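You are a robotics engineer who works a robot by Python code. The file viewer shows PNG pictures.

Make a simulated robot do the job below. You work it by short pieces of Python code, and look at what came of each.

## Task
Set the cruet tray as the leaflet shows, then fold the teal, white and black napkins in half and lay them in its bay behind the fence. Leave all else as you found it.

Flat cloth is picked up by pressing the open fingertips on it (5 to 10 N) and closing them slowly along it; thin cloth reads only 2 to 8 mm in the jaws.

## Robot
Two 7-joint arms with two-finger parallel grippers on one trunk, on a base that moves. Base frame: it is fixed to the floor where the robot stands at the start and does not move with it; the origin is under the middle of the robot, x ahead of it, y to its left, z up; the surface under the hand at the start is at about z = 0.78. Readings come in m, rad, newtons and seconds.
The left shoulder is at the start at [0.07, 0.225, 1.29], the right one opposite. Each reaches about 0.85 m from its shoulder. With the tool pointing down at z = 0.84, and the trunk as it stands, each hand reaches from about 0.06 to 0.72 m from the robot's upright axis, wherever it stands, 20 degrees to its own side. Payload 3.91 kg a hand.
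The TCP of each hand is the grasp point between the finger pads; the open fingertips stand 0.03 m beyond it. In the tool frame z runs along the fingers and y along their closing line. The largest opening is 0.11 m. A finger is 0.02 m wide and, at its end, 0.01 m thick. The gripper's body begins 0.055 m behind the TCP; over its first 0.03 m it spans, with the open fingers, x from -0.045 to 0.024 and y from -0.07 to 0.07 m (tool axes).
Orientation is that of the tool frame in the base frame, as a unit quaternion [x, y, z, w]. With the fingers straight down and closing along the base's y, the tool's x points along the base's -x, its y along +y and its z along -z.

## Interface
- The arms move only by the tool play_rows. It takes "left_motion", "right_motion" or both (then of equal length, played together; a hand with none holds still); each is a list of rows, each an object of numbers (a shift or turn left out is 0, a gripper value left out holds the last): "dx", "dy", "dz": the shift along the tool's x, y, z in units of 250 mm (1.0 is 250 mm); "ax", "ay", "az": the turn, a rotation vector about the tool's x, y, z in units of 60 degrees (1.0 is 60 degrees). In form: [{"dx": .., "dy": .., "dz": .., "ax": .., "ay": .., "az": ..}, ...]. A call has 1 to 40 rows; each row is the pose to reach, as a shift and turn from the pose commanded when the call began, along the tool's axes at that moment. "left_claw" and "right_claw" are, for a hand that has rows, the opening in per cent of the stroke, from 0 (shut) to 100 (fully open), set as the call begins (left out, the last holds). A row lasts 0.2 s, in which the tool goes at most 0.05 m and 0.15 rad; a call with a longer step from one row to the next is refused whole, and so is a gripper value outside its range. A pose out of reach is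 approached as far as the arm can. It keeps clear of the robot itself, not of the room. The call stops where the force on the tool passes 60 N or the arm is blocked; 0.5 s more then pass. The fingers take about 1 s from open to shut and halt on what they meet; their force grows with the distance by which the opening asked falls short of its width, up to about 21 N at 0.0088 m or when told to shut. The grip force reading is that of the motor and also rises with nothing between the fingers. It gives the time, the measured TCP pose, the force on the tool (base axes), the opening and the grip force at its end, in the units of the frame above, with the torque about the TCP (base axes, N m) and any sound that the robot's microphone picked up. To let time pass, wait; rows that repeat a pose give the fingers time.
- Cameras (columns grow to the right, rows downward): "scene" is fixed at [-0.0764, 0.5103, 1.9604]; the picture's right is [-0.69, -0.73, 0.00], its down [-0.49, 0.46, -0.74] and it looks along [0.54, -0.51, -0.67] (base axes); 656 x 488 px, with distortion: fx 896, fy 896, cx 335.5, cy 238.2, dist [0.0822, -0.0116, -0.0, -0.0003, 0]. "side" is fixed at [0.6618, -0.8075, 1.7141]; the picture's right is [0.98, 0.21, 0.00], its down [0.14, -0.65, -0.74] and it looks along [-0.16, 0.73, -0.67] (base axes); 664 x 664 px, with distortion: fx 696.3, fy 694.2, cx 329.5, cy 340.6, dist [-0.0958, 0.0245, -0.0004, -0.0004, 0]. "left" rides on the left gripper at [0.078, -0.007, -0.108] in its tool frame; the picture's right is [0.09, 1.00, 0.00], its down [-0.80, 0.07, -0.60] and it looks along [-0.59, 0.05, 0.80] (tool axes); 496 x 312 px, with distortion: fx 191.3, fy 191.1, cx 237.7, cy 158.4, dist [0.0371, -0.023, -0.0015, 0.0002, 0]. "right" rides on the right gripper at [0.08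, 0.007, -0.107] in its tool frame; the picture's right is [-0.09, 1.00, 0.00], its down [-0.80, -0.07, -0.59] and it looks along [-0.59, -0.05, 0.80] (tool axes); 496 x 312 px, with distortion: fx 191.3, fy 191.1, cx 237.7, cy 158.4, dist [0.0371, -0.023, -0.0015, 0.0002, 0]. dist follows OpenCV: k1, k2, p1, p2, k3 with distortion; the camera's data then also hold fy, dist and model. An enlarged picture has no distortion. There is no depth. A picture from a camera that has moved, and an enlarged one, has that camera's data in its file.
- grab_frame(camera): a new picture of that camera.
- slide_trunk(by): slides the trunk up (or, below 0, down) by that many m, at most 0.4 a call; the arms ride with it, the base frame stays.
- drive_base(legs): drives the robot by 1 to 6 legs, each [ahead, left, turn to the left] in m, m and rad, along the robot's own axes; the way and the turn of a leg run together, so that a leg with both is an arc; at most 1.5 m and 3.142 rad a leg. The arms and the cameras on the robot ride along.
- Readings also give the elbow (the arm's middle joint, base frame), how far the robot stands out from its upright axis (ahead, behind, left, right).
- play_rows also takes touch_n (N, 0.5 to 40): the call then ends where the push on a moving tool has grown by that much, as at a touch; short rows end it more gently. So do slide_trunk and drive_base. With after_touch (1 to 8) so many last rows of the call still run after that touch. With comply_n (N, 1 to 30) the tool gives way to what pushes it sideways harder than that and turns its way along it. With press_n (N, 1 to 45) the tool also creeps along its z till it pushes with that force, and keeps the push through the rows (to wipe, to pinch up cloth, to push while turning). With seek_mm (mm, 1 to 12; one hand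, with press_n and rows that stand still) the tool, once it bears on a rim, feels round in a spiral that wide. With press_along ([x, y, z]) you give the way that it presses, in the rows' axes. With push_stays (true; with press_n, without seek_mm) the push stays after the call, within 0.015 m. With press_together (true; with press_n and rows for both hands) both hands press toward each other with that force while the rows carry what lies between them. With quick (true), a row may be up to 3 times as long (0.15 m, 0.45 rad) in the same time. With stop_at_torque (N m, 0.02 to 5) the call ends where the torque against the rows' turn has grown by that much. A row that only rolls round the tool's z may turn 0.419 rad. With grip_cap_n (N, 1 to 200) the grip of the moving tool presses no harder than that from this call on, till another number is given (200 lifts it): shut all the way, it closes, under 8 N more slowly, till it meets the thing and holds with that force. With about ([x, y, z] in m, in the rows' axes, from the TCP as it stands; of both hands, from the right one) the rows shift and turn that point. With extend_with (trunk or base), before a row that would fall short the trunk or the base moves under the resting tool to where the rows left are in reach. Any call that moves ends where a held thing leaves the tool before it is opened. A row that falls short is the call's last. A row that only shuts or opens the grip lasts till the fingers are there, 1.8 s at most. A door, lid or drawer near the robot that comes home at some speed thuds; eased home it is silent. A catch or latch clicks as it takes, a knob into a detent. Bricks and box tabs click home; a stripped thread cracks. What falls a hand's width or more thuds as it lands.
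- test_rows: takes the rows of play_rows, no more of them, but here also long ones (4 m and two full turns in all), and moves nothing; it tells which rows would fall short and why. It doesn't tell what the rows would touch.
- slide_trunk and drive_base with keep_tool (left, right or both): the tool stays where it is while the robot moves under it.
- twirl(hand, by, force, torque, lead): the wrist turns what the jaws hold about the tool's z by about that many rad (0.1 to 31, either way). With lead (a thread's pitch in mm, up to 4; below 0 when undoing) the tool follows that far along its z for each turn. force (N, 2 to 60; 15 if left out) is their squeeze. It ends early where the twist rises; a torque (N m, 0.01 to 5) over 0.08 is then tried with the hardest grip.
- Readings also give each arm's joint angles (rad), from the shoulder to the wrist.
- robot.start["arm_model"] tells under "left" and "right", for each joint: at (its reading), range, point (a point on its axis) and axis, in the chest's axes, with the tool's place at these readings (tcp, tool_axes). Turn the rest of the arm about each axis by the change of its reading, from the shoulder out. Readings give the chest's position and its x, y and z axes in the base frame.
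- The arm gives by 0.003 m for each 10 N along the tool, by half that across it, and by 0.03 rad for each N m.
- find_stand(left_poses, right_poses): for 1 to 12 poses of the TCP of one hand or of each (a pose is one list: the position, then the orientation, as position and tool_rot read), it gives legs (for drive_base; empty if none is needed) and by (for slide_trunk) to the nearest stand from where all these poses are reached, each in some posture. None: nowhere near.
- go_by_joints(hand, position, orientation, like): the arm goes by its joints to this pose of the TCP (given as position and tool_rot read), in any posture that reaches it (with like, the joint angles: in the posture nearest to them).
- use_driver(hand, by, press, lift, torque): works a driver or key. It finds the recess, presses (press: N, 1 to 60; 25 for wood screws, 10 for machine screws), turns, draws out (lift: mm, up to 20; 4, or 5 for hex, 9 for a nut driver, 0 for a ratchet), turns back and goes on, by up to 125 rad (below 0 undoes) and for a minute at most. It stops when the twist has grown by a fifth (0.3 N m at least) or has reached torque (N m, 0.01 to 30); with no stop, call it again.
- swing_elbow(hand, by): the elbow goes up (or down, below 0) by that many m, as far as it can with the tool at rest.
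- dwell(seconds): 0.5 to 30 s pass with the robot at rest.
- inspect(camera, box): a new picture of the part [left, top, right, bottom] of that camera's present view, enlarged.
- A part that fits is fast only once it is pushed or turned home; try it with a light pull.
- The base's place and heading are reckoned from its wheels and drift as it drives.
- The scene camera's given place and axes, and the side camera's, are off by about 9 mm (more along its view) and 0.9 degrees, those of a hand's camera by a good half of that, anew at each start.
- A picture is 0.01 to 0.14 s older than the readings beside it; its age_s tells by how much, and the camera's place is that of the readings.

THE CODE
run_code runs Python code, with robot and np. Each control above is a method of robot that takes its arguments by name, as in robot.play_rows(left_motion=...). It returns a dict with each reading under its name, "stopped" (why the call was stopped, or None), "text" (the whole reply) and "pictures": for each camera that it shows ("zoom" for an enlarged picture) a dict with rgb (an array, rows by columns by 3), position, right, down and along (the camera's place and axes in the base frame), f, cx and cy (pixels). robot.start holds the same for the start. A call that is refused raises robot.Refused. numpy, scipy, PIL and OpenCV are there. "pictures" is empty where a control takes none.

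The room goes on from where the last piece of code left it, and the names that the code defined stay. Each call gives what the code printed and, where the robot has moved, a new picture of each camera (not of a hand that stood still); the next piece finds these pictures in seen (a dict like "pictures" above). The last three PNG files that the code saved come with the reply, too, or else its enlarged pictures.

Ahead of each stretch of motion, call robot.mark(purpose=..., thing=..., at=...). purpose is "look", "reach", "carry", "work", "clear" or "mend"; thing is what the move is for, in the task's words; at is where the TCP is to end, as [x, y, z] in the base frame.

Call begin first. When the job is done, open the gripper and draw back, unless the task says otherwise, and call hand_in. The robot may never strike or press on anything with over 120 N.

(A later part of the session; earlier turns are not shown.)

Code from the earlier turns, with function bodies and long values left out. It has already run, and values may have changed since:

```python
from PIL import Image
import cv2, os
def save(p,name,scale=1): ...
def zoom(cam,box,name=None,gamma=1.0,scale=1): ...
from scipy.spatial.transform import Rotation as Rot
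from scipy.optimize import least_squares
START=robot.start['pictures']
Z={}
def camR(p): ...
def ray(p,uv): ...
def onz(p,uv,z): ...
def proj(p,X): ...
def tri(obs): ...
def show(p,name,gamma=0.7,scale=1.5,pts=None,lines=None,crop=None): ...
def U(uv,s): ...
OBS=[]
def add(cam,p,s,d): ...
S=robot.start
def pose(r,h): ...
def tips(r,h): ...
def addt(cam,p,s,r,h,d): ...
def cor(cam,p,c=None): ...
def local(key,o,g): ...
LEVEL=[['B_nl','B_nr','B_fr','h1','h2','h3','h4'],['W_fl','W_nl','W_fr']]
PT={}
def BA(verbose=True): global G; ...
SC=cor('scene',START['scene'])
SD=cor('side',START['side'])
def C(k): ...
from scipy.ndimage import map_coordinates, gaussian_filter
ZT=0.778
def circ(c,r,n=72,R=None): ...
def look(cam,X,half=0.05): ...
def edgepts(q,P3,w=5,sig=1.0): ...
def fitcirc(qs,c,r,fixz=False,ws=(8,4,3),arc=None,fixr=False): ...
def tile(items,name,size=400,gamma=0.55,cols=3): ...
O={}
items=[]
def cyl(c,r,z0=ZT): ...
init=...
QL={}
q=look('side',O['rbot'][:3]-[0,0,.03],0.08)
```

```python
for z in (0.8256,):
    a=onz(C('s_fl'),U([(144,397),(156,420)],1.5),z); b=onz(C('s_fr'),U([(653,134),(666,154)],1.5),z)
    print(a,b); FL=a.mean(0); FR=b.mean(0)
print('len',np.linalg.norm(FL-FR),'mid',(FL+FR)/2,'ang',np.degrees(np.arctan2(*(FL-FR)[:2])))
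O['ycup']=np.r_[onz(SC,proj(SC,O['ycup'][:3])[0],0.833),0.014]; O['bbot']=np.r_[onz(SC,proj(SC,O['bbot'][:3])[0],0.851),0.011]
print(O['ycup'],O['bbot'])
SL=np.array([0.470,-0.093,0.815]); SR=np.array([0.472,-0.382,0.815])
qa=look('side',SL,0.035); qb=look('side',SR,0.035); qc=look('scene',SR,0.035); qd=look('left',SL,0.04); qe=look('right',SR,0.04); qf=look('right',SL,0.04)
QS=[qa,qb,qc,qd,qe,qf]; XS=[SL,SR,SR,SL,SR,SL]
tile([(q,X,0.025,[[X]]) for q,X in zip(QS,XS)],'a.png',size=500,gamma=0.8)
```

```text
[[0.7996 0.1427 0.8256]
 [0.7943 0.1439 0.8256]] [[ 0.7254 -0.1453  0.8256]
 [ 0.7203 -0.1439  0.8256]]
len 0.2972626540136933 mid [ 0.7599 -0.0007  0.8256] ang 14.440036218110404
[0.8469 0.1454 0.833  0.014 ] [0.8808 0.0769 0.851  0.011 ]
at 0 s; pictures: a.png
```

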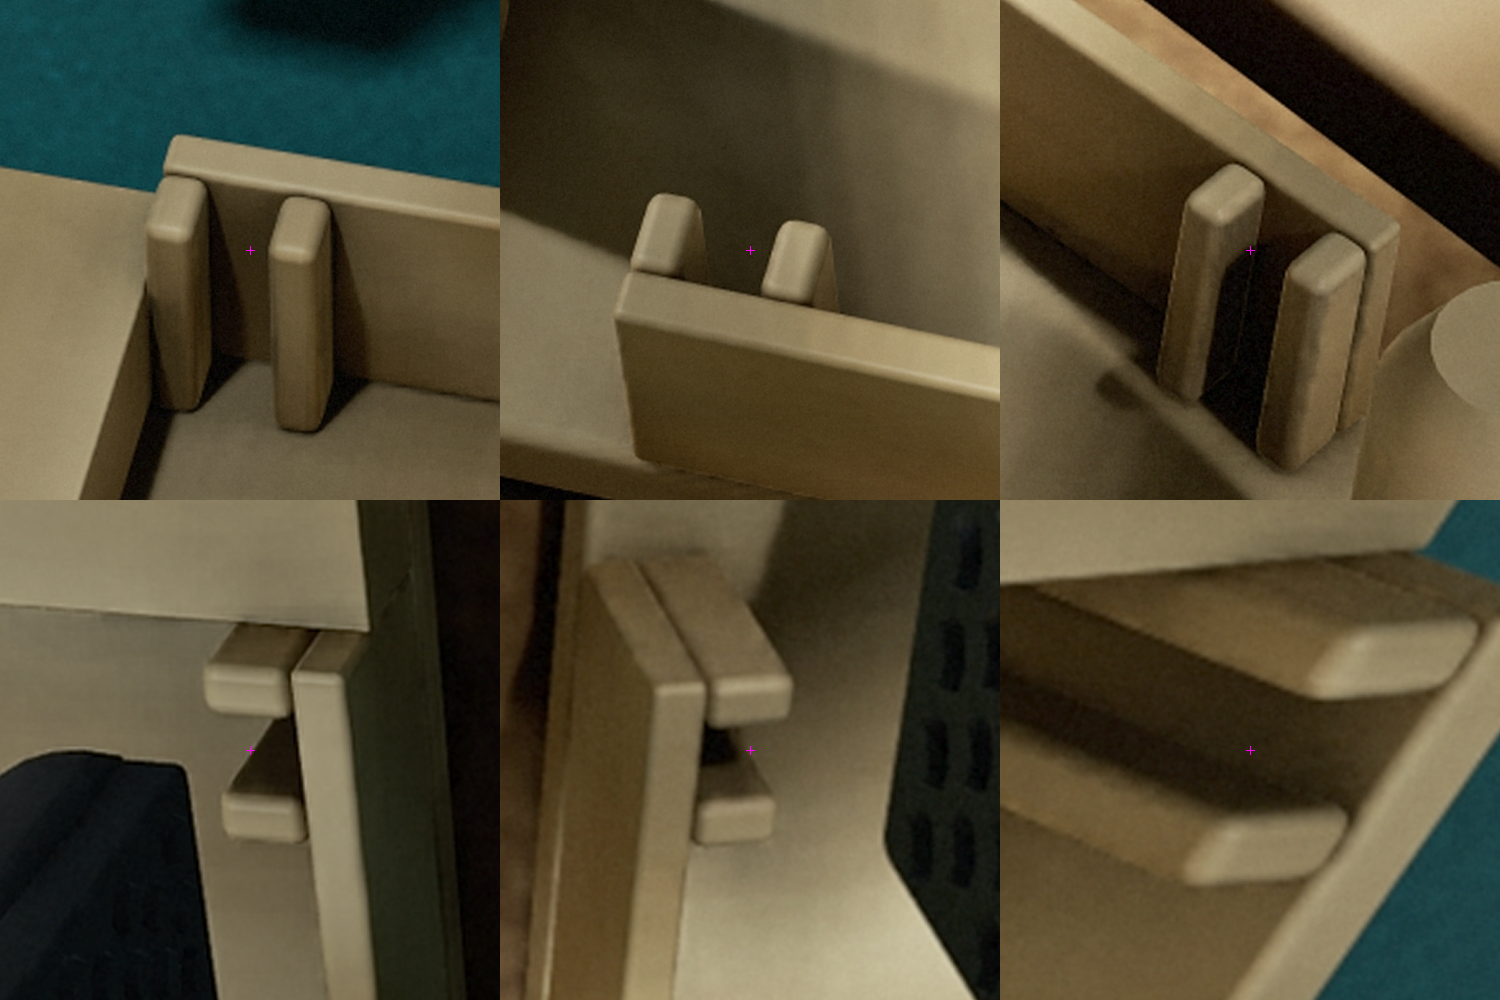

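```python
def untile(q,X,half,size,uv):
    c=proj(q,np.array(X,float))[0]; h=half*q['f']/np.linalg.norm(q['position']-X); s=size/(2*h)
    return (np.array(uv,float)-size/2)/s+c
for q,X,a,b,sfx in zip(QS,XS,[(177,207),(167,229),(325,261),(250,198),(250,203),(395,157)],[(300,228),(295,256),(224,191),(264,324),(235,324),(266,346)],'LRRLRL'):
    OBS.append((q['cam'],q['raw'],'lugN'+sfx,untile(q,X,.025,500,a))); OBS.append((q['cam'],q['raw'],'lugF'+sfx,untile(q,X,.025,500,b)))
LEVEL[1]+=['lugNL','lugFL','lugNR','lugFR']
BA()
for n in ['lugNL','lugFL','lugNR','lugFR','W_fl','W_fr','h1','h4','post']: print(n,PT[n])
SLm=(PT['lugNL']+PT['lugFL'])/2; SRm=(PT['lugNR']+PT['lugFR'])/2; print(SLm,SRm,(SLm+SRm)/2,np.degrees(np.arctan2(*(SLm-SRm)[:2])),np.linalg.norm(SLm-SRm))
def ori(yaw=0,tilt=0,tdir=None):
    # yaw: turn about base z (deg); tilt: fingers lean toward heading tdir (deg, default = yaw)
    tdir=yaw if tdir is None else tdir
    ax=np.array([np.sin(np.radians(tdir)),-np.cos(np.radians(tdir)),0])
    return Rot.from_rotvec(ax*np.radians(tilt))*Rot.from_euler('z',yaw,degrees=True)*Rot.from_quat([0,1,0,0])
def P7(p,R): return [float(v) for v in np.r_[p,R.as_quat()]]
print(ori(0,30).as_matrix())
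for t in (0,20,35,45):
    r=robot.find_stand(left_poses=[P7([0.88,0.077,0.83],ori(0,t)),P7([0.422,-0.175,0.85],ori(0,t))]); print(t,r['text'])
    r=robot.find_stand(right_poses=[P7([0.86,-0.144,0.81],ori(0,t)),P7([0.424,-0.355,0.85],ori(0,t))]); print(t,r['text'])
```

```text
cost 25.215016561119757 354
{'scene': array([ 0.0067,  0.0033, -0.0136, -0.0057, -0.0031, -0.0006]), 'side': array([ 0.0008,  0.0023,  0.0012,  0.0077, -0.0012, -0.005 ]), 'left': array([-0.0038, -0.001 ,  0.0141,  0.007 ,  0.0006, -0.0009]), 'right': array([-0.0017,  0.0084,  0.0072,  0.0017,  0.0031, -0.0033])}
[ 0.0095  0.0007  0.03    0.0232  0.025   0.0455 -0.0634  0.0055  0.0166 -0.0487  0.7771]
lugNL [ 0.4627 -0.0916  0.8184]
lugFL [ 0.4752 -0.0916  0.8185]
lugNR [ 0.4648 -0.3835  0.8186]
lugFR [ 0.4772 -0.3834  0.8186]
W_fl [ 0.63   -0.0814  0.8186]
W_fr [ 0.6325 -0.3906  0.8185]
h1 [ 0.4232 -0.2931  0.8089]
h4 [ 0.4213 -0.1179  0.8089]
post [ 0.424  -0.3545  0.8608]
[ 0.4689 -0.0916  0.8184] [ 0.471  -0.3834  0.8186] [ 0.47   -0.2375  0.8185] -0.40074787751062574 0.2917896962595417
[[-0.866  0.     0.5  ]
 [ 0.     1.     0.   ]
 [-0.5    0.    -0.866]]
0 legs: [[0.15, 0.0, 0.0], [0.0, 0.0, -1.047]]
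by: -0.1
0 legs: [[0.15, 0.075, 0.0], [0.0, 0.0, 0.524]]
by: -0.2
20 legs: [[0.15, -0.075, 0.0], [0.0, 0.0, -0.524]]
by: -0.1
20 legs: [[0.15, 0.075, 0.0], [0.0, 0.0, 0.262]]
by: -0.2
35 legs: [[0.15, -0.075, 0.0], [0.0, 0.0, -0.262]]
by: -0.1
35 legs: [[0.15, 0.0, 0.0], [0.0, 0.0, 0.262]]
by: -0.1
45 legs: [[0.15, -0.075, 0.0], [0.0, 0.0, -0.524]]
by: 0.0
45 legs: [[0.15, 0.075, 0.0]]
by: -0.2
at 0 s; pictures: scene, side
```

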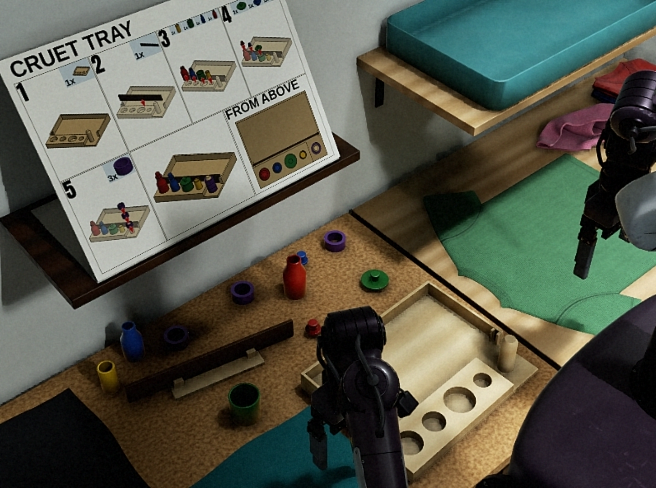

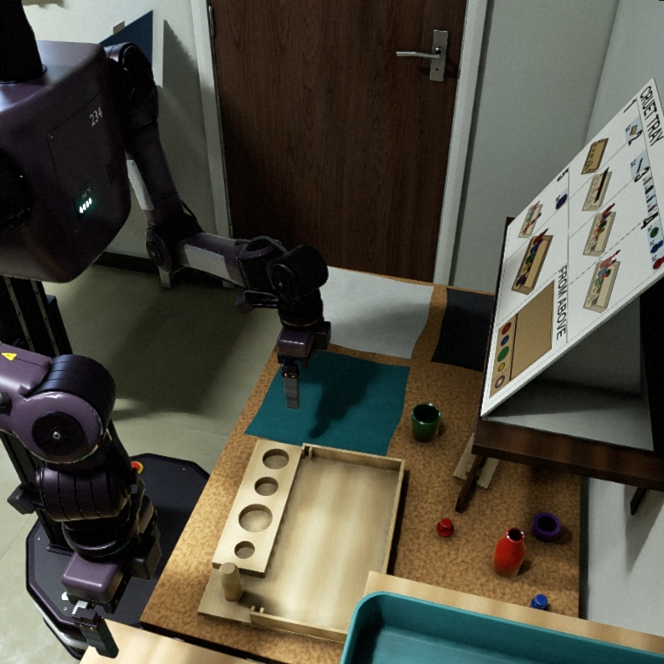

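```python
AM=robot.start['arm_model']
def fk(h,q,cp,cR):
    m=AM[h]; R=np.eye(3); t=np.zeros(3); pts=[]; axs=[]
    for i in range(7):
        p=R@np.array(m['point'][i])+t; a=R@np.array(m['axis'][i]); a/=np.linalg.norm(a)
        pts.append(p); axs.append(a)
        Ri=cv2.Rodrigues(a*(q[i]-m['at'][i]))[0]
        R=Ri@R; t=Ri@(t-p)+p
    tcp=R@np.array(m['tcp'])+t; TR=R@np.array(m['tool_axes']).T
    return np.array(pts)@cR.T+cp,np.array(axs)@cR.T,cR@tcp+cp,cR@TR
def chest(r): return np.array(r['chest position']),np.array(r['chest axes']).T
for h in('left','right'):
    P_,A_,t_,R_=fk(h,S[h+'_joint angles'],*chest(S)); print(t_,S[h+'_position'])
def box(lo,hi):
    L=[]
    for a in range(3):
        for i in (0,1):
            for j in (0,1):
                p=np.array(lo,float); o=[k for k in range(3) if k!=a]
                p[o[0]]=(lo,hi)[i][o[0]]; p[o[1]]=(lo,hi)[j][o[1]]; q=p.copy(); q[a]=hi[a]; L.append(np.linspace(p,q,8))
    return L
L=box([-0.1,-0.15,1.1],[0.15,0.15,1.4])+[fk(h,S[h+'_joint angles'],*chest(S))[0] for h in('left','right')]+[circ([0,0,0.25],0.27)]
SC=cor('scene',START['scene']); SD=cor('side',START['side'])
show(START['side'],'a.png',0.5,1.7,lines=[proj(SD,l) for l in L])
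show(START['scene'],'b.png',0.5,1.7,lines=[proj(SC,l) for l in L])
r=robot.test_rows(left_motion=[dict(dx=-0.5,dz=0.1),dict(dx=-1.5,dz=0.1)]); print(r)
```

```text
[ 0.4407 -0.0129  0.928 ] [0.4432, -0.015, 0.9261]
[ 0.3678 -0.488   1.0267] [0.3708, -0.4901, 1.0241]
{'stopped': None, 'text': "left hand would fall short: row 1, 2 (row 1: the arm would meet the robot's body; short by 0.118 m and 0.0 rad; no clear posture reaches the last pose from here; it does with the base 0.3 m ahead and 0.0 to the left; with extend_with the robot looks for a place from which the rows are in reach)", 'left hand would fall short': "row 1, 2 (row 1: the arm would meet the robot's body; short by 0.118 m and 0.0 rad; no clear posture reaches the last pose from here; it does with the base 0.3 m ahead and 0.0 to the left; with extend_with the robot looks for a place from which the rows are in reach)", 'pictures': {}}
at 0 s; pictures: scene, side, a.png, b.png
```

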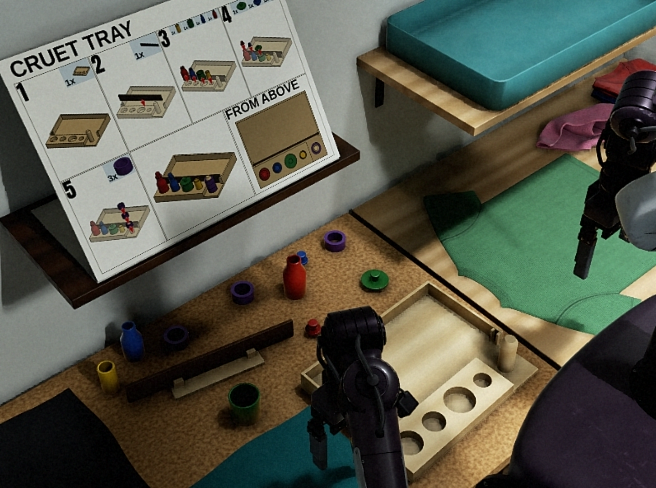

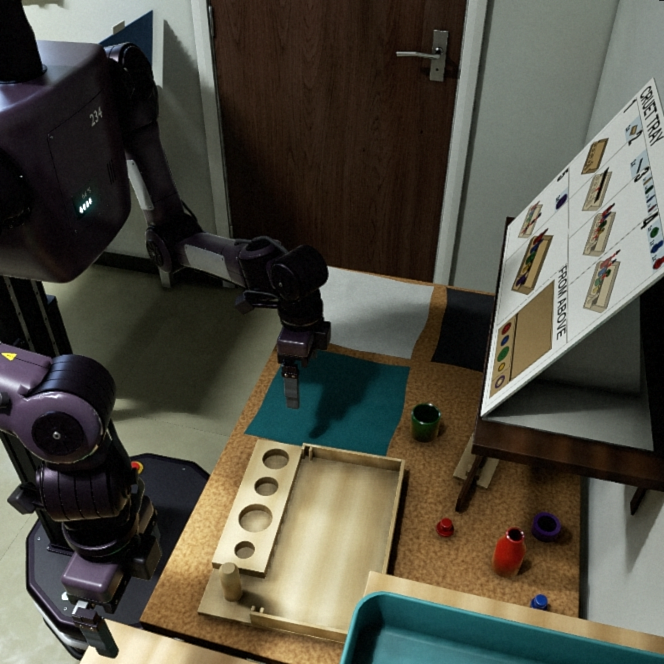

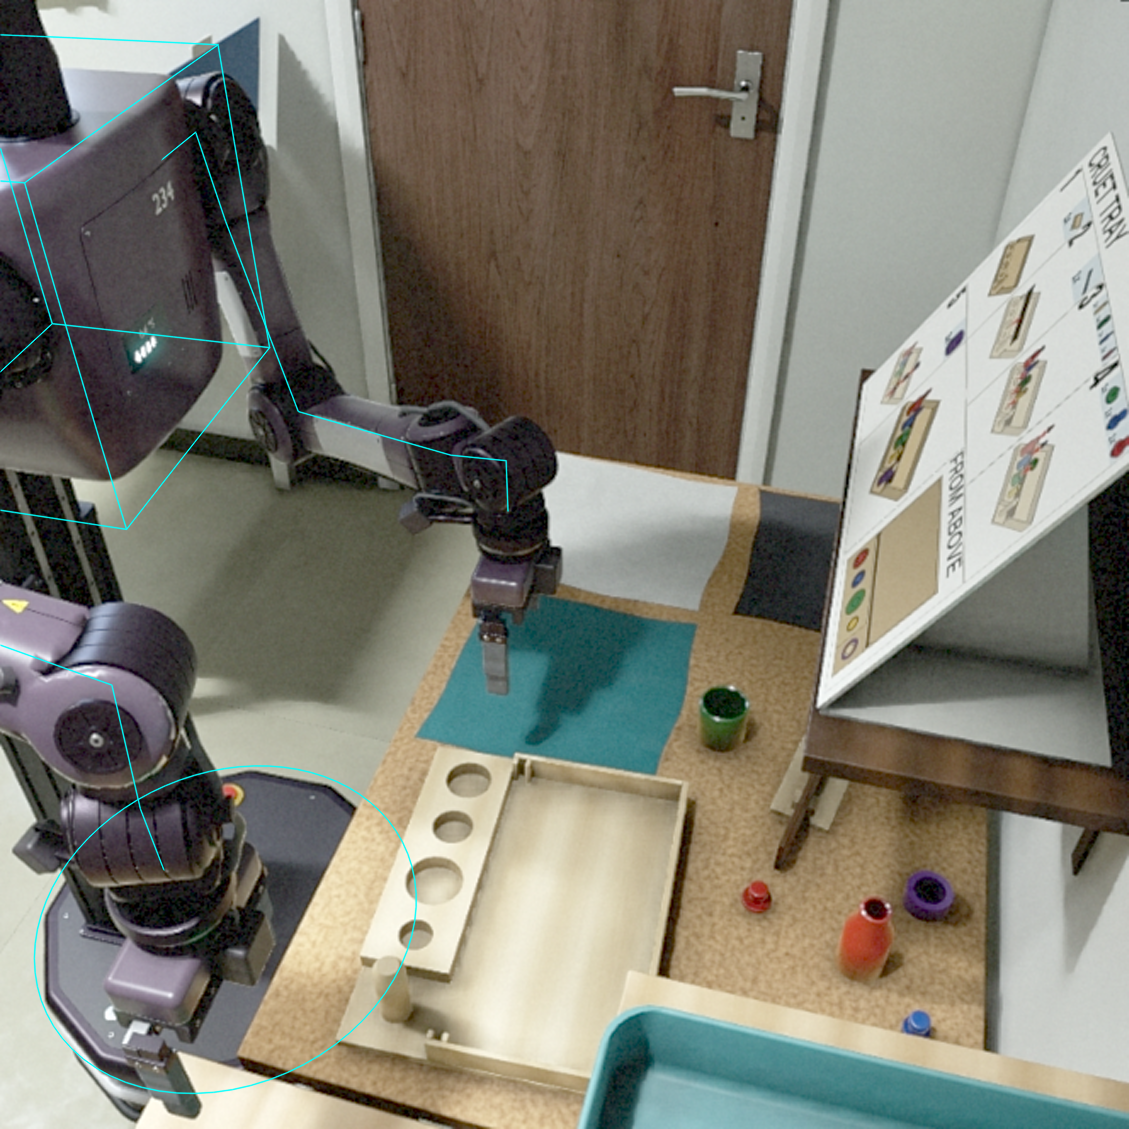

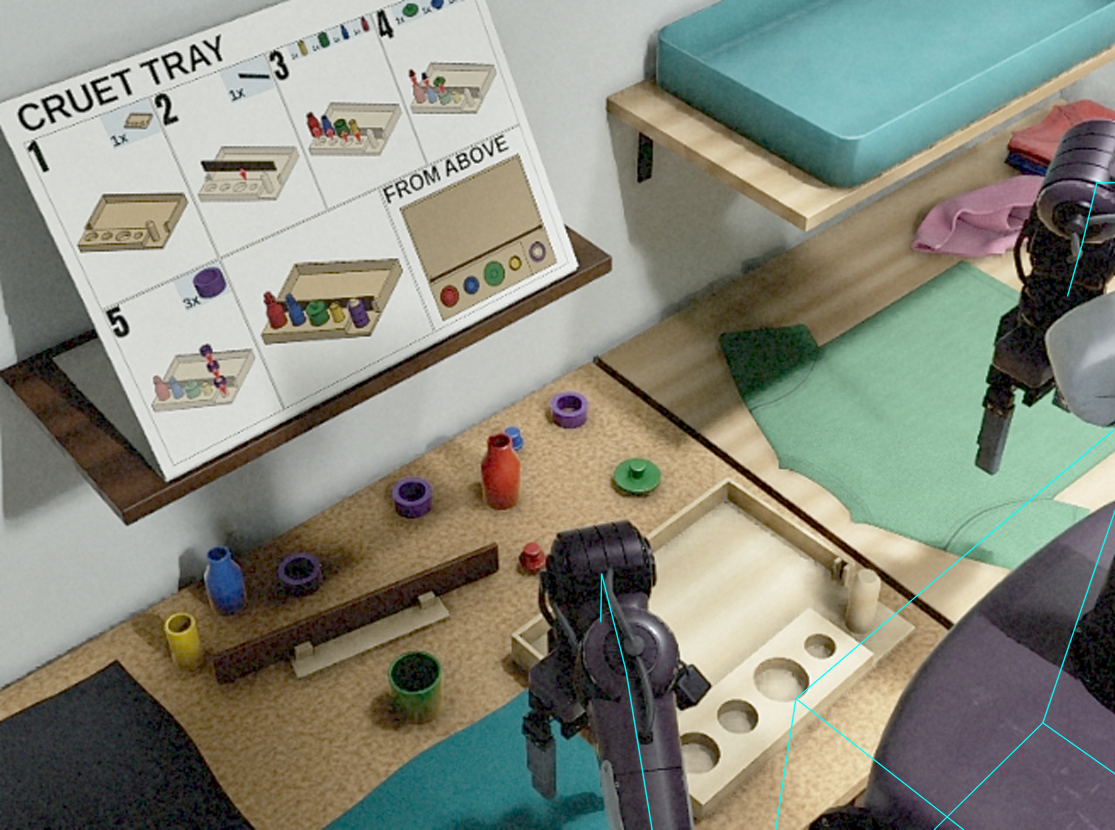

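```python
LIM={h:np.array(AM[h]['range']) for h in AM}
def jac(P_,A_,t): return np.vstack([np.cross(A_,t-P_).T,A_.T])
def ik(h,p,R,q0,cp,cR,it=60):
    q=np.array(q0,float); Rm=R.as_matrix()
    for _ in range(it):
        P_,A_,t,TR=fk(h,q,cp,cR); e=np.r_[p-t,0.3*cv2.Rodrigues(Rm@TR.T)[0].ravel()]
        if np.linalg.norm(e)<3e-4: break
        J=jac(P_,A_,t); J[3:]*=0.3
        free=np.ones(7,bool)
        for _2 in range(3):
            Jf=J*free; dq=Jf.T@np.linalg.solve(Jf@Jf.T+1e-4*np.eye(6),e)
            bad=((q<=LIM[h][:,0]+0.031)&(dq<0))|((q>=LIM[h][:,1]-0.031)&(dq>0))
            if not bad.any(): break
            free&=~bad
        dq*=min(1,0.35/(np.abs(dq).max()+1e-9))
        q=np.clip(q+dq,LIM[h][:,0]+0.03,LIM[h][:,1]-0.03)
    return q,np.linalg.norm(e)
def spheres(h,q,cp,cR):
    P_,A_,t,TR=fk(h,q,cp,cR); Sx=[]
    for s in (0.4,0.7,1): Sx.append((*(P_[1]+(P_[3]-P_[1])*s),0.055))
    for s in (0.25,0.5,0.75): Sx.append((*(P_[3]+(P_[4]-P_[3])*s),0.045))
    Sx.append((*P_[4],0.058)); Sx.append((*P_[5],0.058)); Sx.append((*(t+TR@[0,0,-0.125]),0.045))
    Sx.append((*(t+TR@[0.088,0,-0.118]),0.027))
    return np.array(Sx)
def dbox(X,lo,hi):
    d=np.maximum(np.array(lo)-X,X-np.array(hi)); return np.linalg.norm(np.maximum(d,0),axis=1)+np.minimum(d.max(1),0)
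RT=Rot.from_euler('z',-2.65,degrees=True).as_matrix()
def clear(h,q,cp,cR):
    Sx=spheres(h,q,cp,cR); X=Sx[:,:3]; r=Sx[:,3]; T=X@RT
    return dict(sh1=(dbox(T,[0.724,-0.255,1.10],[1,0.245,1.118])-r).min(),sh2=(dbox(T,[0.648,-1.2,1.10],[1,-0.436,1.19])-r).min(),
      tab=(dbox(T,[0.329,-1.3,0.7],[1,0.49,0.778])-r).min(),cru=(dbox(X,[0.4,-0.38,0.7],[0.445,-0.095,0.892])-r)[:9].min(),
      chest=(dbox((X-cp)@cR,[-0.08,-0.12,-0.15],[0.115,0.12,0.06])-0.02-r)[3:].min())
def stand(bx,by,hd,cz): return np.array([bx,by,cz]),Rot.from_euler('z',hd,degrees=True).as_matrix()
rng=np.random.default_rng(0)
def family(h,p,R,cp,cR,n=25):
    out=[]
    for i in range(n):
        q0=LIM[h][:,0]+(LIM[h][:,1]-LIM[h][:,0])*rng.uniform(0.15,0.85,7)
        q,e=ik(h,np.array(p,float),R,q0,cp,cR)
        if e<1e-3:
            c=clear(h,q,cp,cR); out.append((fk(h,q,cp,cR)[0][3],q,c,np.minimum(q-LIM[h][:,0],LIM[h][:,1]-q).min()))
    return sorted(out,key=lambda o:o[0][2])
def rep(name,h,p,R,st,n=25,k=4):
    F=family(h,p,R,*st,n=n); print(name,h,len(F))
    for o in [F[i] for i in np.unique(np.linspace(0,len(F)-1,k).astype(int))] if F else []:
        print('   elbow',o[0].round(2),'q',o[1].round(2),{a:round(float(b),3) for a,b in o[2].items()})
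st=stand(0.15,-0.06,0,1.17)
import time; t0=time.time()
rep('fence pick','left',[0.76,0,0.83],ori(-104.4+180,0),st)
rep('fence pick','right',[0.76,0,0.83],ori(-104.4+180,0),st)
rep('fence place','right',[0.47,-0.2375,0.835],ori(90,0),st)
rep('fence place','left',[0.47,-0.2375,0.835],ori(-90,0),st)
rep('blue','left',[0.87,0.077,0.83],ori(0,30),st)
rep('h1','left',[0.41,-0.28,0.85],ori(-45,30),st)
rep('ring1','right',[0.84,0,0.81],ori(20,35),st)
rep('post','right',[0.424,-0.37,0.82],ori(80,35),st)
rep('h4','right',[0.41,-0.13,0.85],ori(40,30),st)
print(time.time()-t0)
```

```text
fence pick left 9
   elbow [0.42 0.11 0.96] q [ 0.7  -0.19 -0.27  1.07  0.16 -1.8   1.49] {'sh1': 0.022, 'sh2': 0.387, 'tab': 0.126, 'cru': 0.154, 'chest': 0.165}
   elbow [0.42 0.11 0.96] q [ 0.71 -0.19 -0.3   1.06  0.27 -1.8   1.41] {'sh1': 0.022, 'sh2': 0.387, 'tab': 0.127, 'cru': 0.153, 'chest': 0.165}
   elbow [0.46 0.06 1.03] q [ 0.99 -0.35 -0.28  0.54  1.44 -1.62  0.33] {'sh1': 0.022, 'sh2': 0.357, 'tab': 0.132, 'cru': 0.155, 'chest': 0.196}
   elbow [0.51 0.14 1.15] q [ 1.51 -0.03 -1.84  0.62 -1.37  0.18 -2.72] {'sh1': -0.052, 'sh2': 0.387, 'tab': 0.132, 'cru': 0.29, 'chest': 0.247}
fence pick right 1
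   elbow [ 0.44 -0.17  1.01] q [ 0.88 -0.37 -0.27  0.73 -0.14 -1.66 -0.72] {'sh1': 0.022, 'sh2': 0.307, 'tab': 0.132, 'cru': 0.061, 'chest': 0.176}
fence place right 10
   elbow [ 0.41 -0.51  1.15] q [ 1.46  0.94 -1.74  2.28 -1.41 -0.22  1.33] {'sh1': 0.17, 'sh2': 0.156, 'tab': 0.137, 'cru': 0.027, 'chest': 0.135}
   elbow [ 0.43 -0.47  1.26] q [-1.12  2.41  0.76  2.31 -0.98 -0.07  1.43] {'sh1': 0.18, 'sh2': 0.149, 'tab': 0.137, 'cru': 0.027, 'chest': 0.135}
   elbow [ 0.43 -0.47  1.26] q [-1.12  2.42  0.76  2.31 -0.98 -0.07  1.43] {'sh1': 0.181, 'sh2': 0.149, 'tab': 0.137, 'cru': 0.027, 'chest': 0.135}
   elbow [ 0.44 -0.44  1.3 ] q [-1.    2.54  0.6   2.33 -0.82 -0.03  1.47] {'sh1': 0.184, 'sh2': 0.159, 'tab': 0.137, 'cru': 0.027, 'chest': 0.135}
fence place left 14
   elbow [0.29 0.05 0.9 ] q [ 0.22 -0.35 -0.96  1.56 -0.03 -1.97 -0.54] {'sh1': 0.197, 'sh2': 0.229, 'tab': 0.078, 'cru': 0.027, 'chest': 0.046}
   elbow [0.3  0.05 0.9 ] q [ 0.25 -0.33 -1.01  1.56  0.11 -1.97 -0.63] {'sh1': 0.197, 'sh2': 0.229, 'tab': 0.076, 'cru': 0.027, 'chest': 0.048}
   elbow [0.31 0.06 0.91] q [ 0.29 -0.32 -1.06  1.55  0.27 -1.98 -0.73] {'sh1': 0.197, 'sh2': 0.229, 'tab': 0.075, 'cru': 0.027, 'chest': 0.051}
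   elbow [0.49 0.04 1.16] q [ 1.56 -0.37 -1.81  1.35 -1.34  0.04  1.73] {'sh1': 0.187, 'sh2': 0.221, 'tab': 0.137, 'cru': 0.027, 'chest': 0.132}
blue left 19
   elbow [0.42 0.15 0.95] q [ 0.7  -0.03 -0.23  1.04 -0.02 -1.23  0.25] {'sh1': 0.047, 'sh2': 0.501, 'tab': 0.083, 'cru': 0.2, 'chest': 0.184}
   elbow [0.44 0.19 0.97] q [ 0.76  0.08 -0.34  1.01 -0.42 -1.18  0.7 ] {'sh1': 0.047, 'sh2': 0.501, 'tab': 0.083, 'cru': 0.235, 'chest': 0.204}
   elbow [0.43 0.07 0.99] q [ 0.79 -0.35  0.15  0.92  0.78 -1.01 -0.76] {'sh1': 0.037, 'sh2': 0.453, 'tab': 0.083, 'cru': 0.133, 'chest': 0.175}
   elbow [0.49 0.24 1.07] q [ 1.21  0.3  -1.2   0.85 -0.95 -0.6   1.76] {'sh1': -0.01, 'sh2': 0.501, 'tab': 0.083, 'cru': 0.321, 'chest': 0.262}
h1 left 11
   elbow [0.31 0.12 0.89] q [ 0.31 -0.1  -1.3   1.85 -0.37 -1.57  0.94] {'sh1': 0.317, 'sh2': 0.331, 'tab': 0.058, 'cru': 0.03, 'chest': 0.007}
   elbow [0.32 0.12 0.89] q [ 0.33 -0.08 -1.38  1.86 -0.03 -1.57  0.68] {'sh1': 0.323, 'sh2': 0.331, 'tab': 0.058, 'cru': 0.03, 'chest': 0.005}
   elbow [0.31 0.1  0.89] q [ 0.29 -0.16 -1.19  1.8  -0.88 -1.58  1.33] {'sh1': 0.289, 'sh2': 0.331, 'tab': 0.062, 'cru': 0.03, 'chest': 0.007}
   elbow [0.49 0.04 1.14] q [ 1.47 -0.37 -1.8   1.73 -1.25 -0.63  2.83] {'sh1': 0.185, 'sh2': 0.316, 'tab': 0.103, 'cru': 0.03, 'chest': 0.007}
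ring1 right 17
   elbow [ 0.42 -0.2   0.96] q [ 0.7  -0.24 -0.42  0.91 -0.03 -1.03  0.18] {'sh1': 0.076, 'sh2': 0.308, 'tab': 0.051, 'cru': 0.015, 'chest': 0.159}
   elbow [ 0.4  -0.17  0.97] q [ 0.67 -0.37 -0.25  0.89  0.27 -1.   -0.23] {'sh1': 0.076, 'sh2': 0.335, 'tab': 0.051, 'cru': 0.018, 'chest': 0.146}
   elbow [ 0.46 -0.25  1.  ] q [ 0.93 -0.04 -0.83  0.82 -0.57 -0.86  1.02] {'sh1': 0.054, 'sh2': 0.229, 'tab': 0.051, 'cru': 0.058, 'chest': 0.198}
   elbow [ 0.5  -0.26  1.07] q [ 1.23 -0.   -1.43  0.75 -0.76 -0.47  1.67] {'sh1': 0.02, 'sh2': 0.187, 'tab': 0.051, 'cru': 0.134, 'chest': 0.226}
post right 15
   elbow [ 0.11 -0.53  1.04] q [-0.79  0.95  0.64  2.12 -1.41  0.1   0.28] {'sh1': 0.323, 'sh2': 0.178, 'tab': 0.061, 'cru': 0.023, 'chest': 0.25}
   elbow [ 0.17 -0.58  1.21] q [ 0.94  1.84 -1.57  2.19 -0.7   0.35  0.49] {'sh1': 0.323, 'sh2': 0.184, 'tab': 0.061, 'cru': 0.023, 'chest': 0.249}
   elbow [ 0.28 -0.54  1.31] q [-0.36  2.15 -0.7   2.22  0.01  0.42  0.74] {'sh1': 0.323, 'sh2': 0.193, 'tab': 0.061, 'cru': 0.023, 'chest': 0.25}
   elbow [ 0.33 -0.51  1.32] q [2.57 0.83 2.49 2.21 0.27 0.41 0.84] {'sh1': 0.323, 'sh2': 0.194, 'tab': 0.061, 'cru': 0.023, 'chest': 0.25}
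h4 right 0
2.4175398349761963
at 0 s; pictures: none, as the robot has not moved
```

```python
print(os.cpu_count())
SEED={'left':[[0.5,0.0,-0.5,1.3,0,-1.5,0.3],[0.3,0.7,-1.2,2.0,0.9,-0.8,0.0],[0.9,1.0,-1.4,1.8,-0.9,-0.2,1.5]],
      'right':[[0.5,0.0,-0.5,1.3,0,-1.5,0.3],[0.3,0.7,-1.2,2.0,0.9,-0.8,0.0],[0.9,1.0,-1.4,1.8,-0.9,-0.2,1.5]]}
def gp(tip,yaw,tilt):
    R=ori(yaw,tilt); return np.array(tip,float)-R.apply([0,0,0.022]),R
def score(h,p,R,st):
    best=(-1,None)
    for q0 in SEED[h]:
        q,e=ik(h,p,R,q0,*st,it=25)
        if e>1e-3: continue
        c=clear(h,q,*st); m=np.minimum(q-LIM[h][:,0],LIM[h][:,1]-q)
        s=min(c['sh1'],c['sh2'],c['tab']+0.01,c['chest'],c['cru']+0.02,m.min()*0.2,(q[3]-0.25)*0.15)
        if s>best[0]: best=(s,q)
    return best
ITEMS={'ycup':([0.847,0.145,0.815],[0.423,-0.293,0.85]),'bbot':([0.881,0.077,0.815],[0.422,-0.175,0.85]),'rbot':([0.803,-0.22,0.815],[0.422,-0.118,0.85]),
 'bstop':([0.852,-0.279,0.80],[0.422,-0.175,0.89]),'ring1':([0.854,0.008,0.79],[0.424,-0.355,0.88]),'ring3':([0.848,-0.362,0.79],[0.424,-0.355,0.88])}
def evalstand(st):
    out={}
    for n,(a,b) in ITEMS.items():
        best=(-2,)
        for h in (['left'] if n in('ycup','bbot') else ['right'] if n in('ring3','bstop') else ['left','right']):
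            sh=st[0]+st[1]@[0.066,0.225 if h=='left' else -0.225,0]; hy=np.degrees(np.arctan2(a[1]-sh[1],a[0]-sh[0]))
            for tilt in (10,20,30):
                s1=score(h,*gp(a,hy,tilt),st)[0]
                if s1<=best[0]: continue
                for yw in (45,75):
                    yw=-yw if h=='left' else yw
                    s2=score(h,*gp(b,yw,tilt),st)[0]
                    if min(s1,s2)>best[0]: best=(round(min(s1,s2),3),h[0],tilt,yw)
        out[n]=best
    return out
t0=time.time()
for bx in (0.11,0.14,0.17):
    for by in (-0.03,-0.09):
        for cz in (1.16,1.21,1.26):
            o=evalstand(stand(bx,by,0,cz)); print(bx,by,cz,min(v[0] for v in o.values()),{k:(float(v[0]),*v[1:]) for k,v in o.items()})
print(time.time()-t0)
```

```text
2
0.11 -0.03 1.16 0.01 {'ycup': (0.043, 'l', 30, -75), 'bbot': (0.04, 'l', 30, -75), 'rbot': (0.019, 'r', 20, 75), 'bstop': (0.01, 'r', 10, 75), 'ring1': (0.031, 'r', 30, 75), 'ring3': (0.047, 'r', 30, 75)}
0.11 -0.03 1.21 0.006 {'ycup': (0.043, 'l', 30, -75), 'bbot': (0.04, 'l', 30, -75), 'rbot': (0.032, 'r', 30, 75), 'bstop': (0.015, 'r', 20, 75), 'ring1': (0.006, 'l', 30, -75), 'ring3': (0.067, 'r', 30, 75)}
0.11 -0.03 1.26 -1 {'ycup': (0.043, 'l', 30, -75), 'bbot': (-1.0, 'l', 10, -45), 'rbot': (0.045, 'r', 30, 75), 'bstop': (0.033, 'r', 30, 75), 'ring1': (-1.0, 'l', 10, -45), 'ring3': (0.052, 'r', 30, 75)}
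0.11 -0.09 1.16 0.011 {'ycup': (0.043, 'l', 30, -75), 'bbot': (0.043, 'l', 30, -75), 'rbot': (0.018, 'r', 10, 75), 'bstop': (0.011, 'r', 10, 45), 'ring1': (0.037, 'l', 30, -75), 'ring3': (0.029, 'r', 30, 75)}
0.11 -0.09 1.21 0.022 {'ycup': (0.043, 'l', 30, -75), 'bbot': (0.043, 'l', 30, -75), 'rbot': (0.039, 'r', 30, 75), 'bstop': (0.022, 'r', 20, 75), 'ring1': (0.046, 'l', 30, -75), 'ring3': (0.042, 'r', 30, 75)}
0.11 -0.09 1.26 0.018 {'ycup': (0.043, 'l', 30, -75), 'bbot': (0.018, 'l', 30, -75), 'rbot': (0.045, 'r', 30, 45), 'bstop': (0.037, 'r', 30, 75), 'ring1': (0.034, 'l', 30, -75), 'ring3': (0.061, 'r', 30, 75)}
0.14 -0.03 1.16 -1 {'ycup': (0.04, 'l', 30, -75), 'bbot': (0.032, 'l', 30, -75), 'rbot': (0.012, 'r', 10, 75), 'bstop': (-1.0, 'r', 10, 45), 'ring1': (0.039, 'r', 30, 75), 'ring3': (0.039, 'r', 30, 75)}
0.14 -0.03 1.21 -1 {'ycup': (0.043, 'l', 30, -75), 'bbot': (0.043, 'l', 30, -75), 'rbot': (0.018, 'r', 20, 75), 'bstop': (-1.0, 'r', 10, 45), 'ring1': (0.041, 'r', 30, 75), 'ring3': (0.052, 'r', 30, 75)}
0.14 -0.03 1.26 0.009 {'ycup': (0.043, 'l', 30, -75), 'bbot': (0.037, 'l', 30, -75), 'rbot': (0.039, 'r', 30, 75), 'bstop': (0.018, 'r', 20, 75), 'ring1': (0.009, 'l', 30, -45), 'ring3': (0.069, 'r', 30, 75)}
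0.14 -0.09 1.16 -1 {'ycup': (0.035, 'l', 30, -75), 'bbot': (0.036, 'l', 30, -75), 'rbot': (0.014, 'r', 10, 75), 'bstop': (-1.0, 'r', 10, 45), 'ring1': (0.03, 'l', 30, -75), 'ring3': (0.011, 'r', 30, 75)}
0.14 -0.09 1.21 0.016 {'ycup': (0.043, 'l', 30, -75), 'bbot': (0.043, 'l', 30, -75), 'rbot': (0.028, 'r', 30, 75), 'bstop': (0.016, 'r', 10, 75), 'ring1': (0.042, 'l', 30, -75), 'ring3': (0.026, 'r', 30, 75)}
0.14 -0.09 1.26 0.023 {'ycup': (0.043, 'l', 30, -75), 'bbot': (0.04, 'l', 30, -45), 'rbot': (0.045, 'r', 30, 75), 'bstop': (0.023, 'r', 20, 75), 'ring1': (0.049, 'l', 30, -75), 'ring3': (0.046, 'r', 30, 75)}
0.17 -0.03 1.16 -1 {'ycup': (0.033, 'l', 30, -75), 'bbot': (0.021, 'l', 30, -75), 'rbot': (0.006, 'l', 30, -75), 'bstop': (-1.0, 'r', 10, 45), 'ring1': (0.018, 'r', 30, 75), 'ring3': (0.025, 'r', 30, 75)}
0.17 -0.03 1.21 -1 {'ycup': (0.043, 'l', 30, -75), 'bbot': (0.035, 'l', 30, -75), 'rbot': (0.008, 'r', 10, 45), 'bstop': (-1.0, 'r', 10, 45), 'ring1': (0.039, 'r', 30, 75), 'ring3': (0.039, 'r', 30, 75)}
0.17 -0.03 1.26 0.007 {'ycup': (0.043, 'l', 30, -75), 'bbot': (0.043, 'l', 30, -75), 'rbot': (0.028, 'r', 20, 75), 'bstop': (0.007, 'r', 10, 75), 'ring1': (0.05, 'r', 30, 75), 'ring3': (0.057, 'r', 30, 75)}
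0.17 -0.09 1.16 -1 {'ycup': (0.025, 'l', 30, -75), 'bbot': (0.026, 'l', 30, -75), 'rbot': (0.013, 'l', 30, -75), 'bstop': (-1.0, 'r', 10, 45), 'ring1': (0.021, 'l', 30, -75), 'ring3': (-1.0, 'r', 10, 45)}
0.17 -0.09 1.21 -1 {'ycup': (0.036, 'l', 30, -75), 'bbot': (0.035, 'l', 30, -75), 'rbot': (0.022, 'l', 30, -75), 'bstop': (-1.0, 'r', 10, 45), 'ring1': (0.036, 'l', 30, -75), 'ring3': (0.012, 'r', 30, 75)}
0.17 -0.09 1.26 0.011 {'ycup': (0.043, 'l', 30, -75), 'bbot': (0.043, 'l', 30, -75), 'rbot': (0.036, 'r', 30, 75), 'bstop': (0.011, 'r', 10, 45), 'ring1': (0.045, 'l', 30, -75), 'ring3': (0.033, 'r', 30, 75)}
11.761786222457886
at 0 s; pictures: none, as the robot has not moved
```

```python
Z['s_leg']=zoom('scene',[430,400,560,488]); show(Z['s_leg'],'a.png',0.45,1.5)
P_,A_,t_,R_=fk('left',S['left_joint angles'],*chest(S)); off=np.array(S['left_position'])-t_
def disc(c,a,r):
    u=np.cross(a,[0.3,0.2,1]);u/=np.linalg.norm(u);v=np.cross(a,u);t=np.linspace(0,2*np.pi,50)[:,None];return c+r*(np.cos(t)*u+np.sin(t)*v)
W=P_[5]+off
L=[disc(W+s*A_[5],A_[5],0.04) for s in(-0.04,0.04)]+[disc(P_[4]+off+s*A_[4],A_[4],0.04) for s in(-0.04,0.04)]
tp,tR=pose(S,'left')
L+=[tp+tR.apply(l) for l in box([0.07,-0.025,-0.135],[0.105,0.011,-0.10])]
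tile([(look(c,W-[0,0,.05],0.17),W-[0.02,0,.05],0.14,L) for c in('side','scene')],'b.png',size=700,gamma=0.45)
```

```text
at 0 s; pictures: a.png, b.png
```

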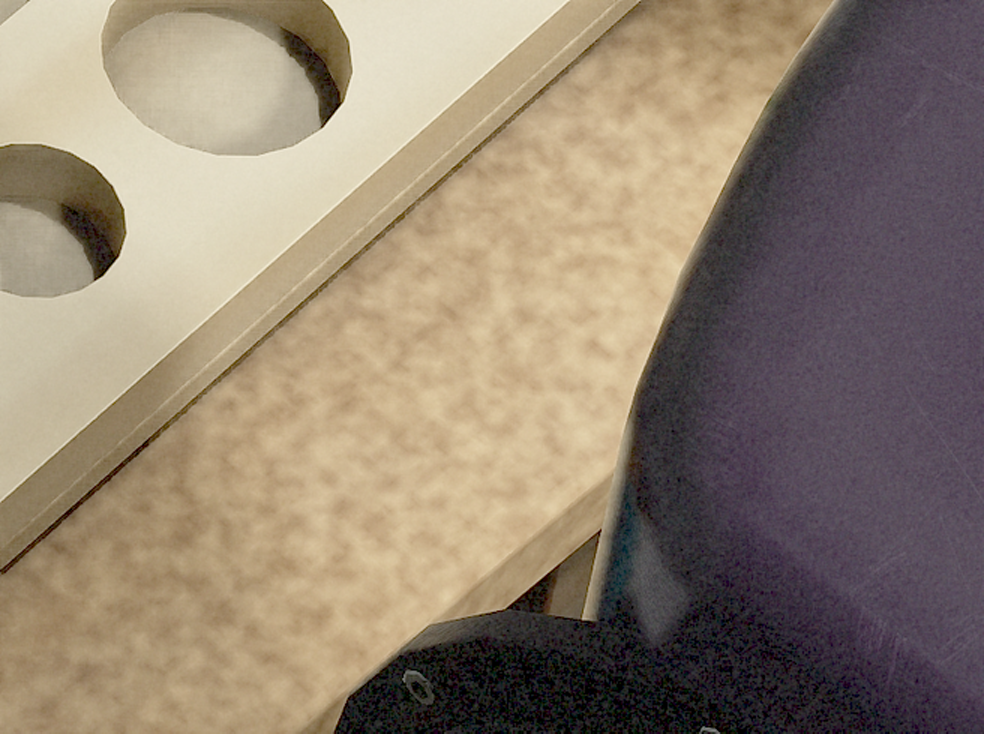

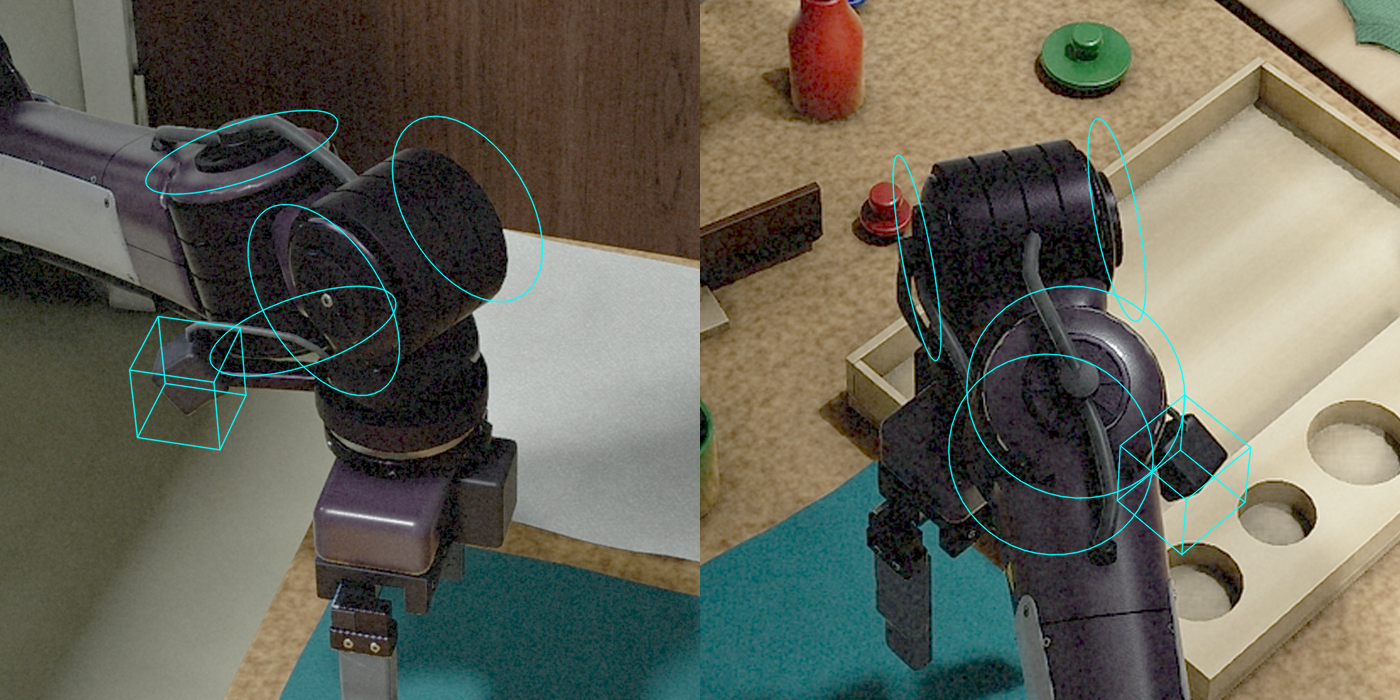

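```python
LAST=dict(S)
def upd(r):
    for k,v in r.items():
        if k not in('pictures','text'): LAST[k]=v
    return r
def brief(r,hs=('left','right')):
    print('t',r.get('time'),'stopped:',r['stopped'])
    for h in hs:
        if h+'_position' in r: print(' ',h,np.array(r[h+'_position']),'F',r[h+'_wrist_force'],'T',r.get(h+'_ft_torque'),'open',r[h+'_opening'],'grip',r[h+'_grip_force'],'elbow',r[h+'_elbow'],'q',r[h+'_joint angles'])
    known=('time','left_','right_','trunk travel','robot x','stands out','chest')
    for l in r['text'].split('\n'):
        if not l.startswith(known): print('  >',l)
robot.mark(purpose='reach',thing='fence',at=[0.583,-0.105,0.876])
r=upd(robot.drive_base(legs=[[0.14,-0.09,0.0]])); print(r['text'])
if not r['stopped']:
    r=upd(robot.slide_trunk(by=-0.05)); print(r['text'])
```

```text
time: 2.1
left_position: [0.5817, -0.1039, 0.9262]
left_tool_rot: [0.0, 1.0, 0.001, -0.001]
left_wrist_force: [1.8, 1.8, 2.0]
left_ft_torque: [-0.28, 0.37, -0.07]
left_opening: 0.1099
left_grip_force: 0.0
left_joint angles: [0.237, -0.12, -0.59, 1.681, 0.094, -1.943, 0.511]
left_elbow: [0.294, 0.089, 1.005]
right_position: [0.5098, -0.5786, 1.0236]
right_tool_rot: [0.0, 1.0, 0.0, -0.002]
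right_wrist_force: [0.9, -1.3, 1.8]
right_ft_torque: [0.17, 0.03, 0.03]
right_opening: 0.1099
right_grip_force: 0.0
right_joint angles: [-0.103, 1.981, -0.239, 1.878, -1.119, 0.284, 1.916]
right_elbow: [0.24, -0.591, 1.402]
trunk travel left (down, up): [-0.785, 0.155]
robot x, y, heading: [0.1401, -0.0864, 0.001]
stands out: [0.49, 0.26, 0.28, 0.58]
chest position: [0.1426, -0.0926, 1.2895]
chest axes: [[1.0, 0.0011, -0.0034], [-0.001, 1.0, 0.0026], [0.0034, -0.0026, 1.0]]
time: 3.3
left_position: [0.5814, -0.1037, 0.877]
left_tool_rot: [0.0, 1.0, 0.001, -0.001]
left_wrist_force: [-0.8, -1.5, 1.2]
left_ft_torque: [0.04, -0.06, 0.03]
left_opening: 0.1099
left_grip_force: 0.0
left_joint angles: [0.239, -0.12, -0.592, 1.679, 0.096, -1.943, 0.51]
left_elbow: [0.294, 0.089, 0.956]
right_position: [0.509, -0.5781, 0.9743]
right_tool_rot: [0.0, 1.0, -0.001, -0.002]
right_wrist_force: [0.8, -0.2, 1.1]
right_ft_torque: [0.05, 0.04, 0.07]
right_opening: 0.1099
right_grip_force: 0.1
right_joint angles: [-0.101, 1.981, -0.239, 1.878, -1.119, 0.283, 1.916]
right_elbow: [0.24, -0.591, 1.353]
trunk travel left (down, up): [-0.735, 0.205]
robot x, y, heading: [0.14, -0.0864, 0.001]
stands out: [0.49, 0.26, 0.28, 0.58]
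chest position: [0.1417, -0.0919, 1.2399]
chest axes: [[1.0, 0.0011, -0.0028], [-0.0011, 1.0, 0.0022], [0.0028, -0.0022, 1.0]]
at 3 s; pictures: scene, right, left, side
```

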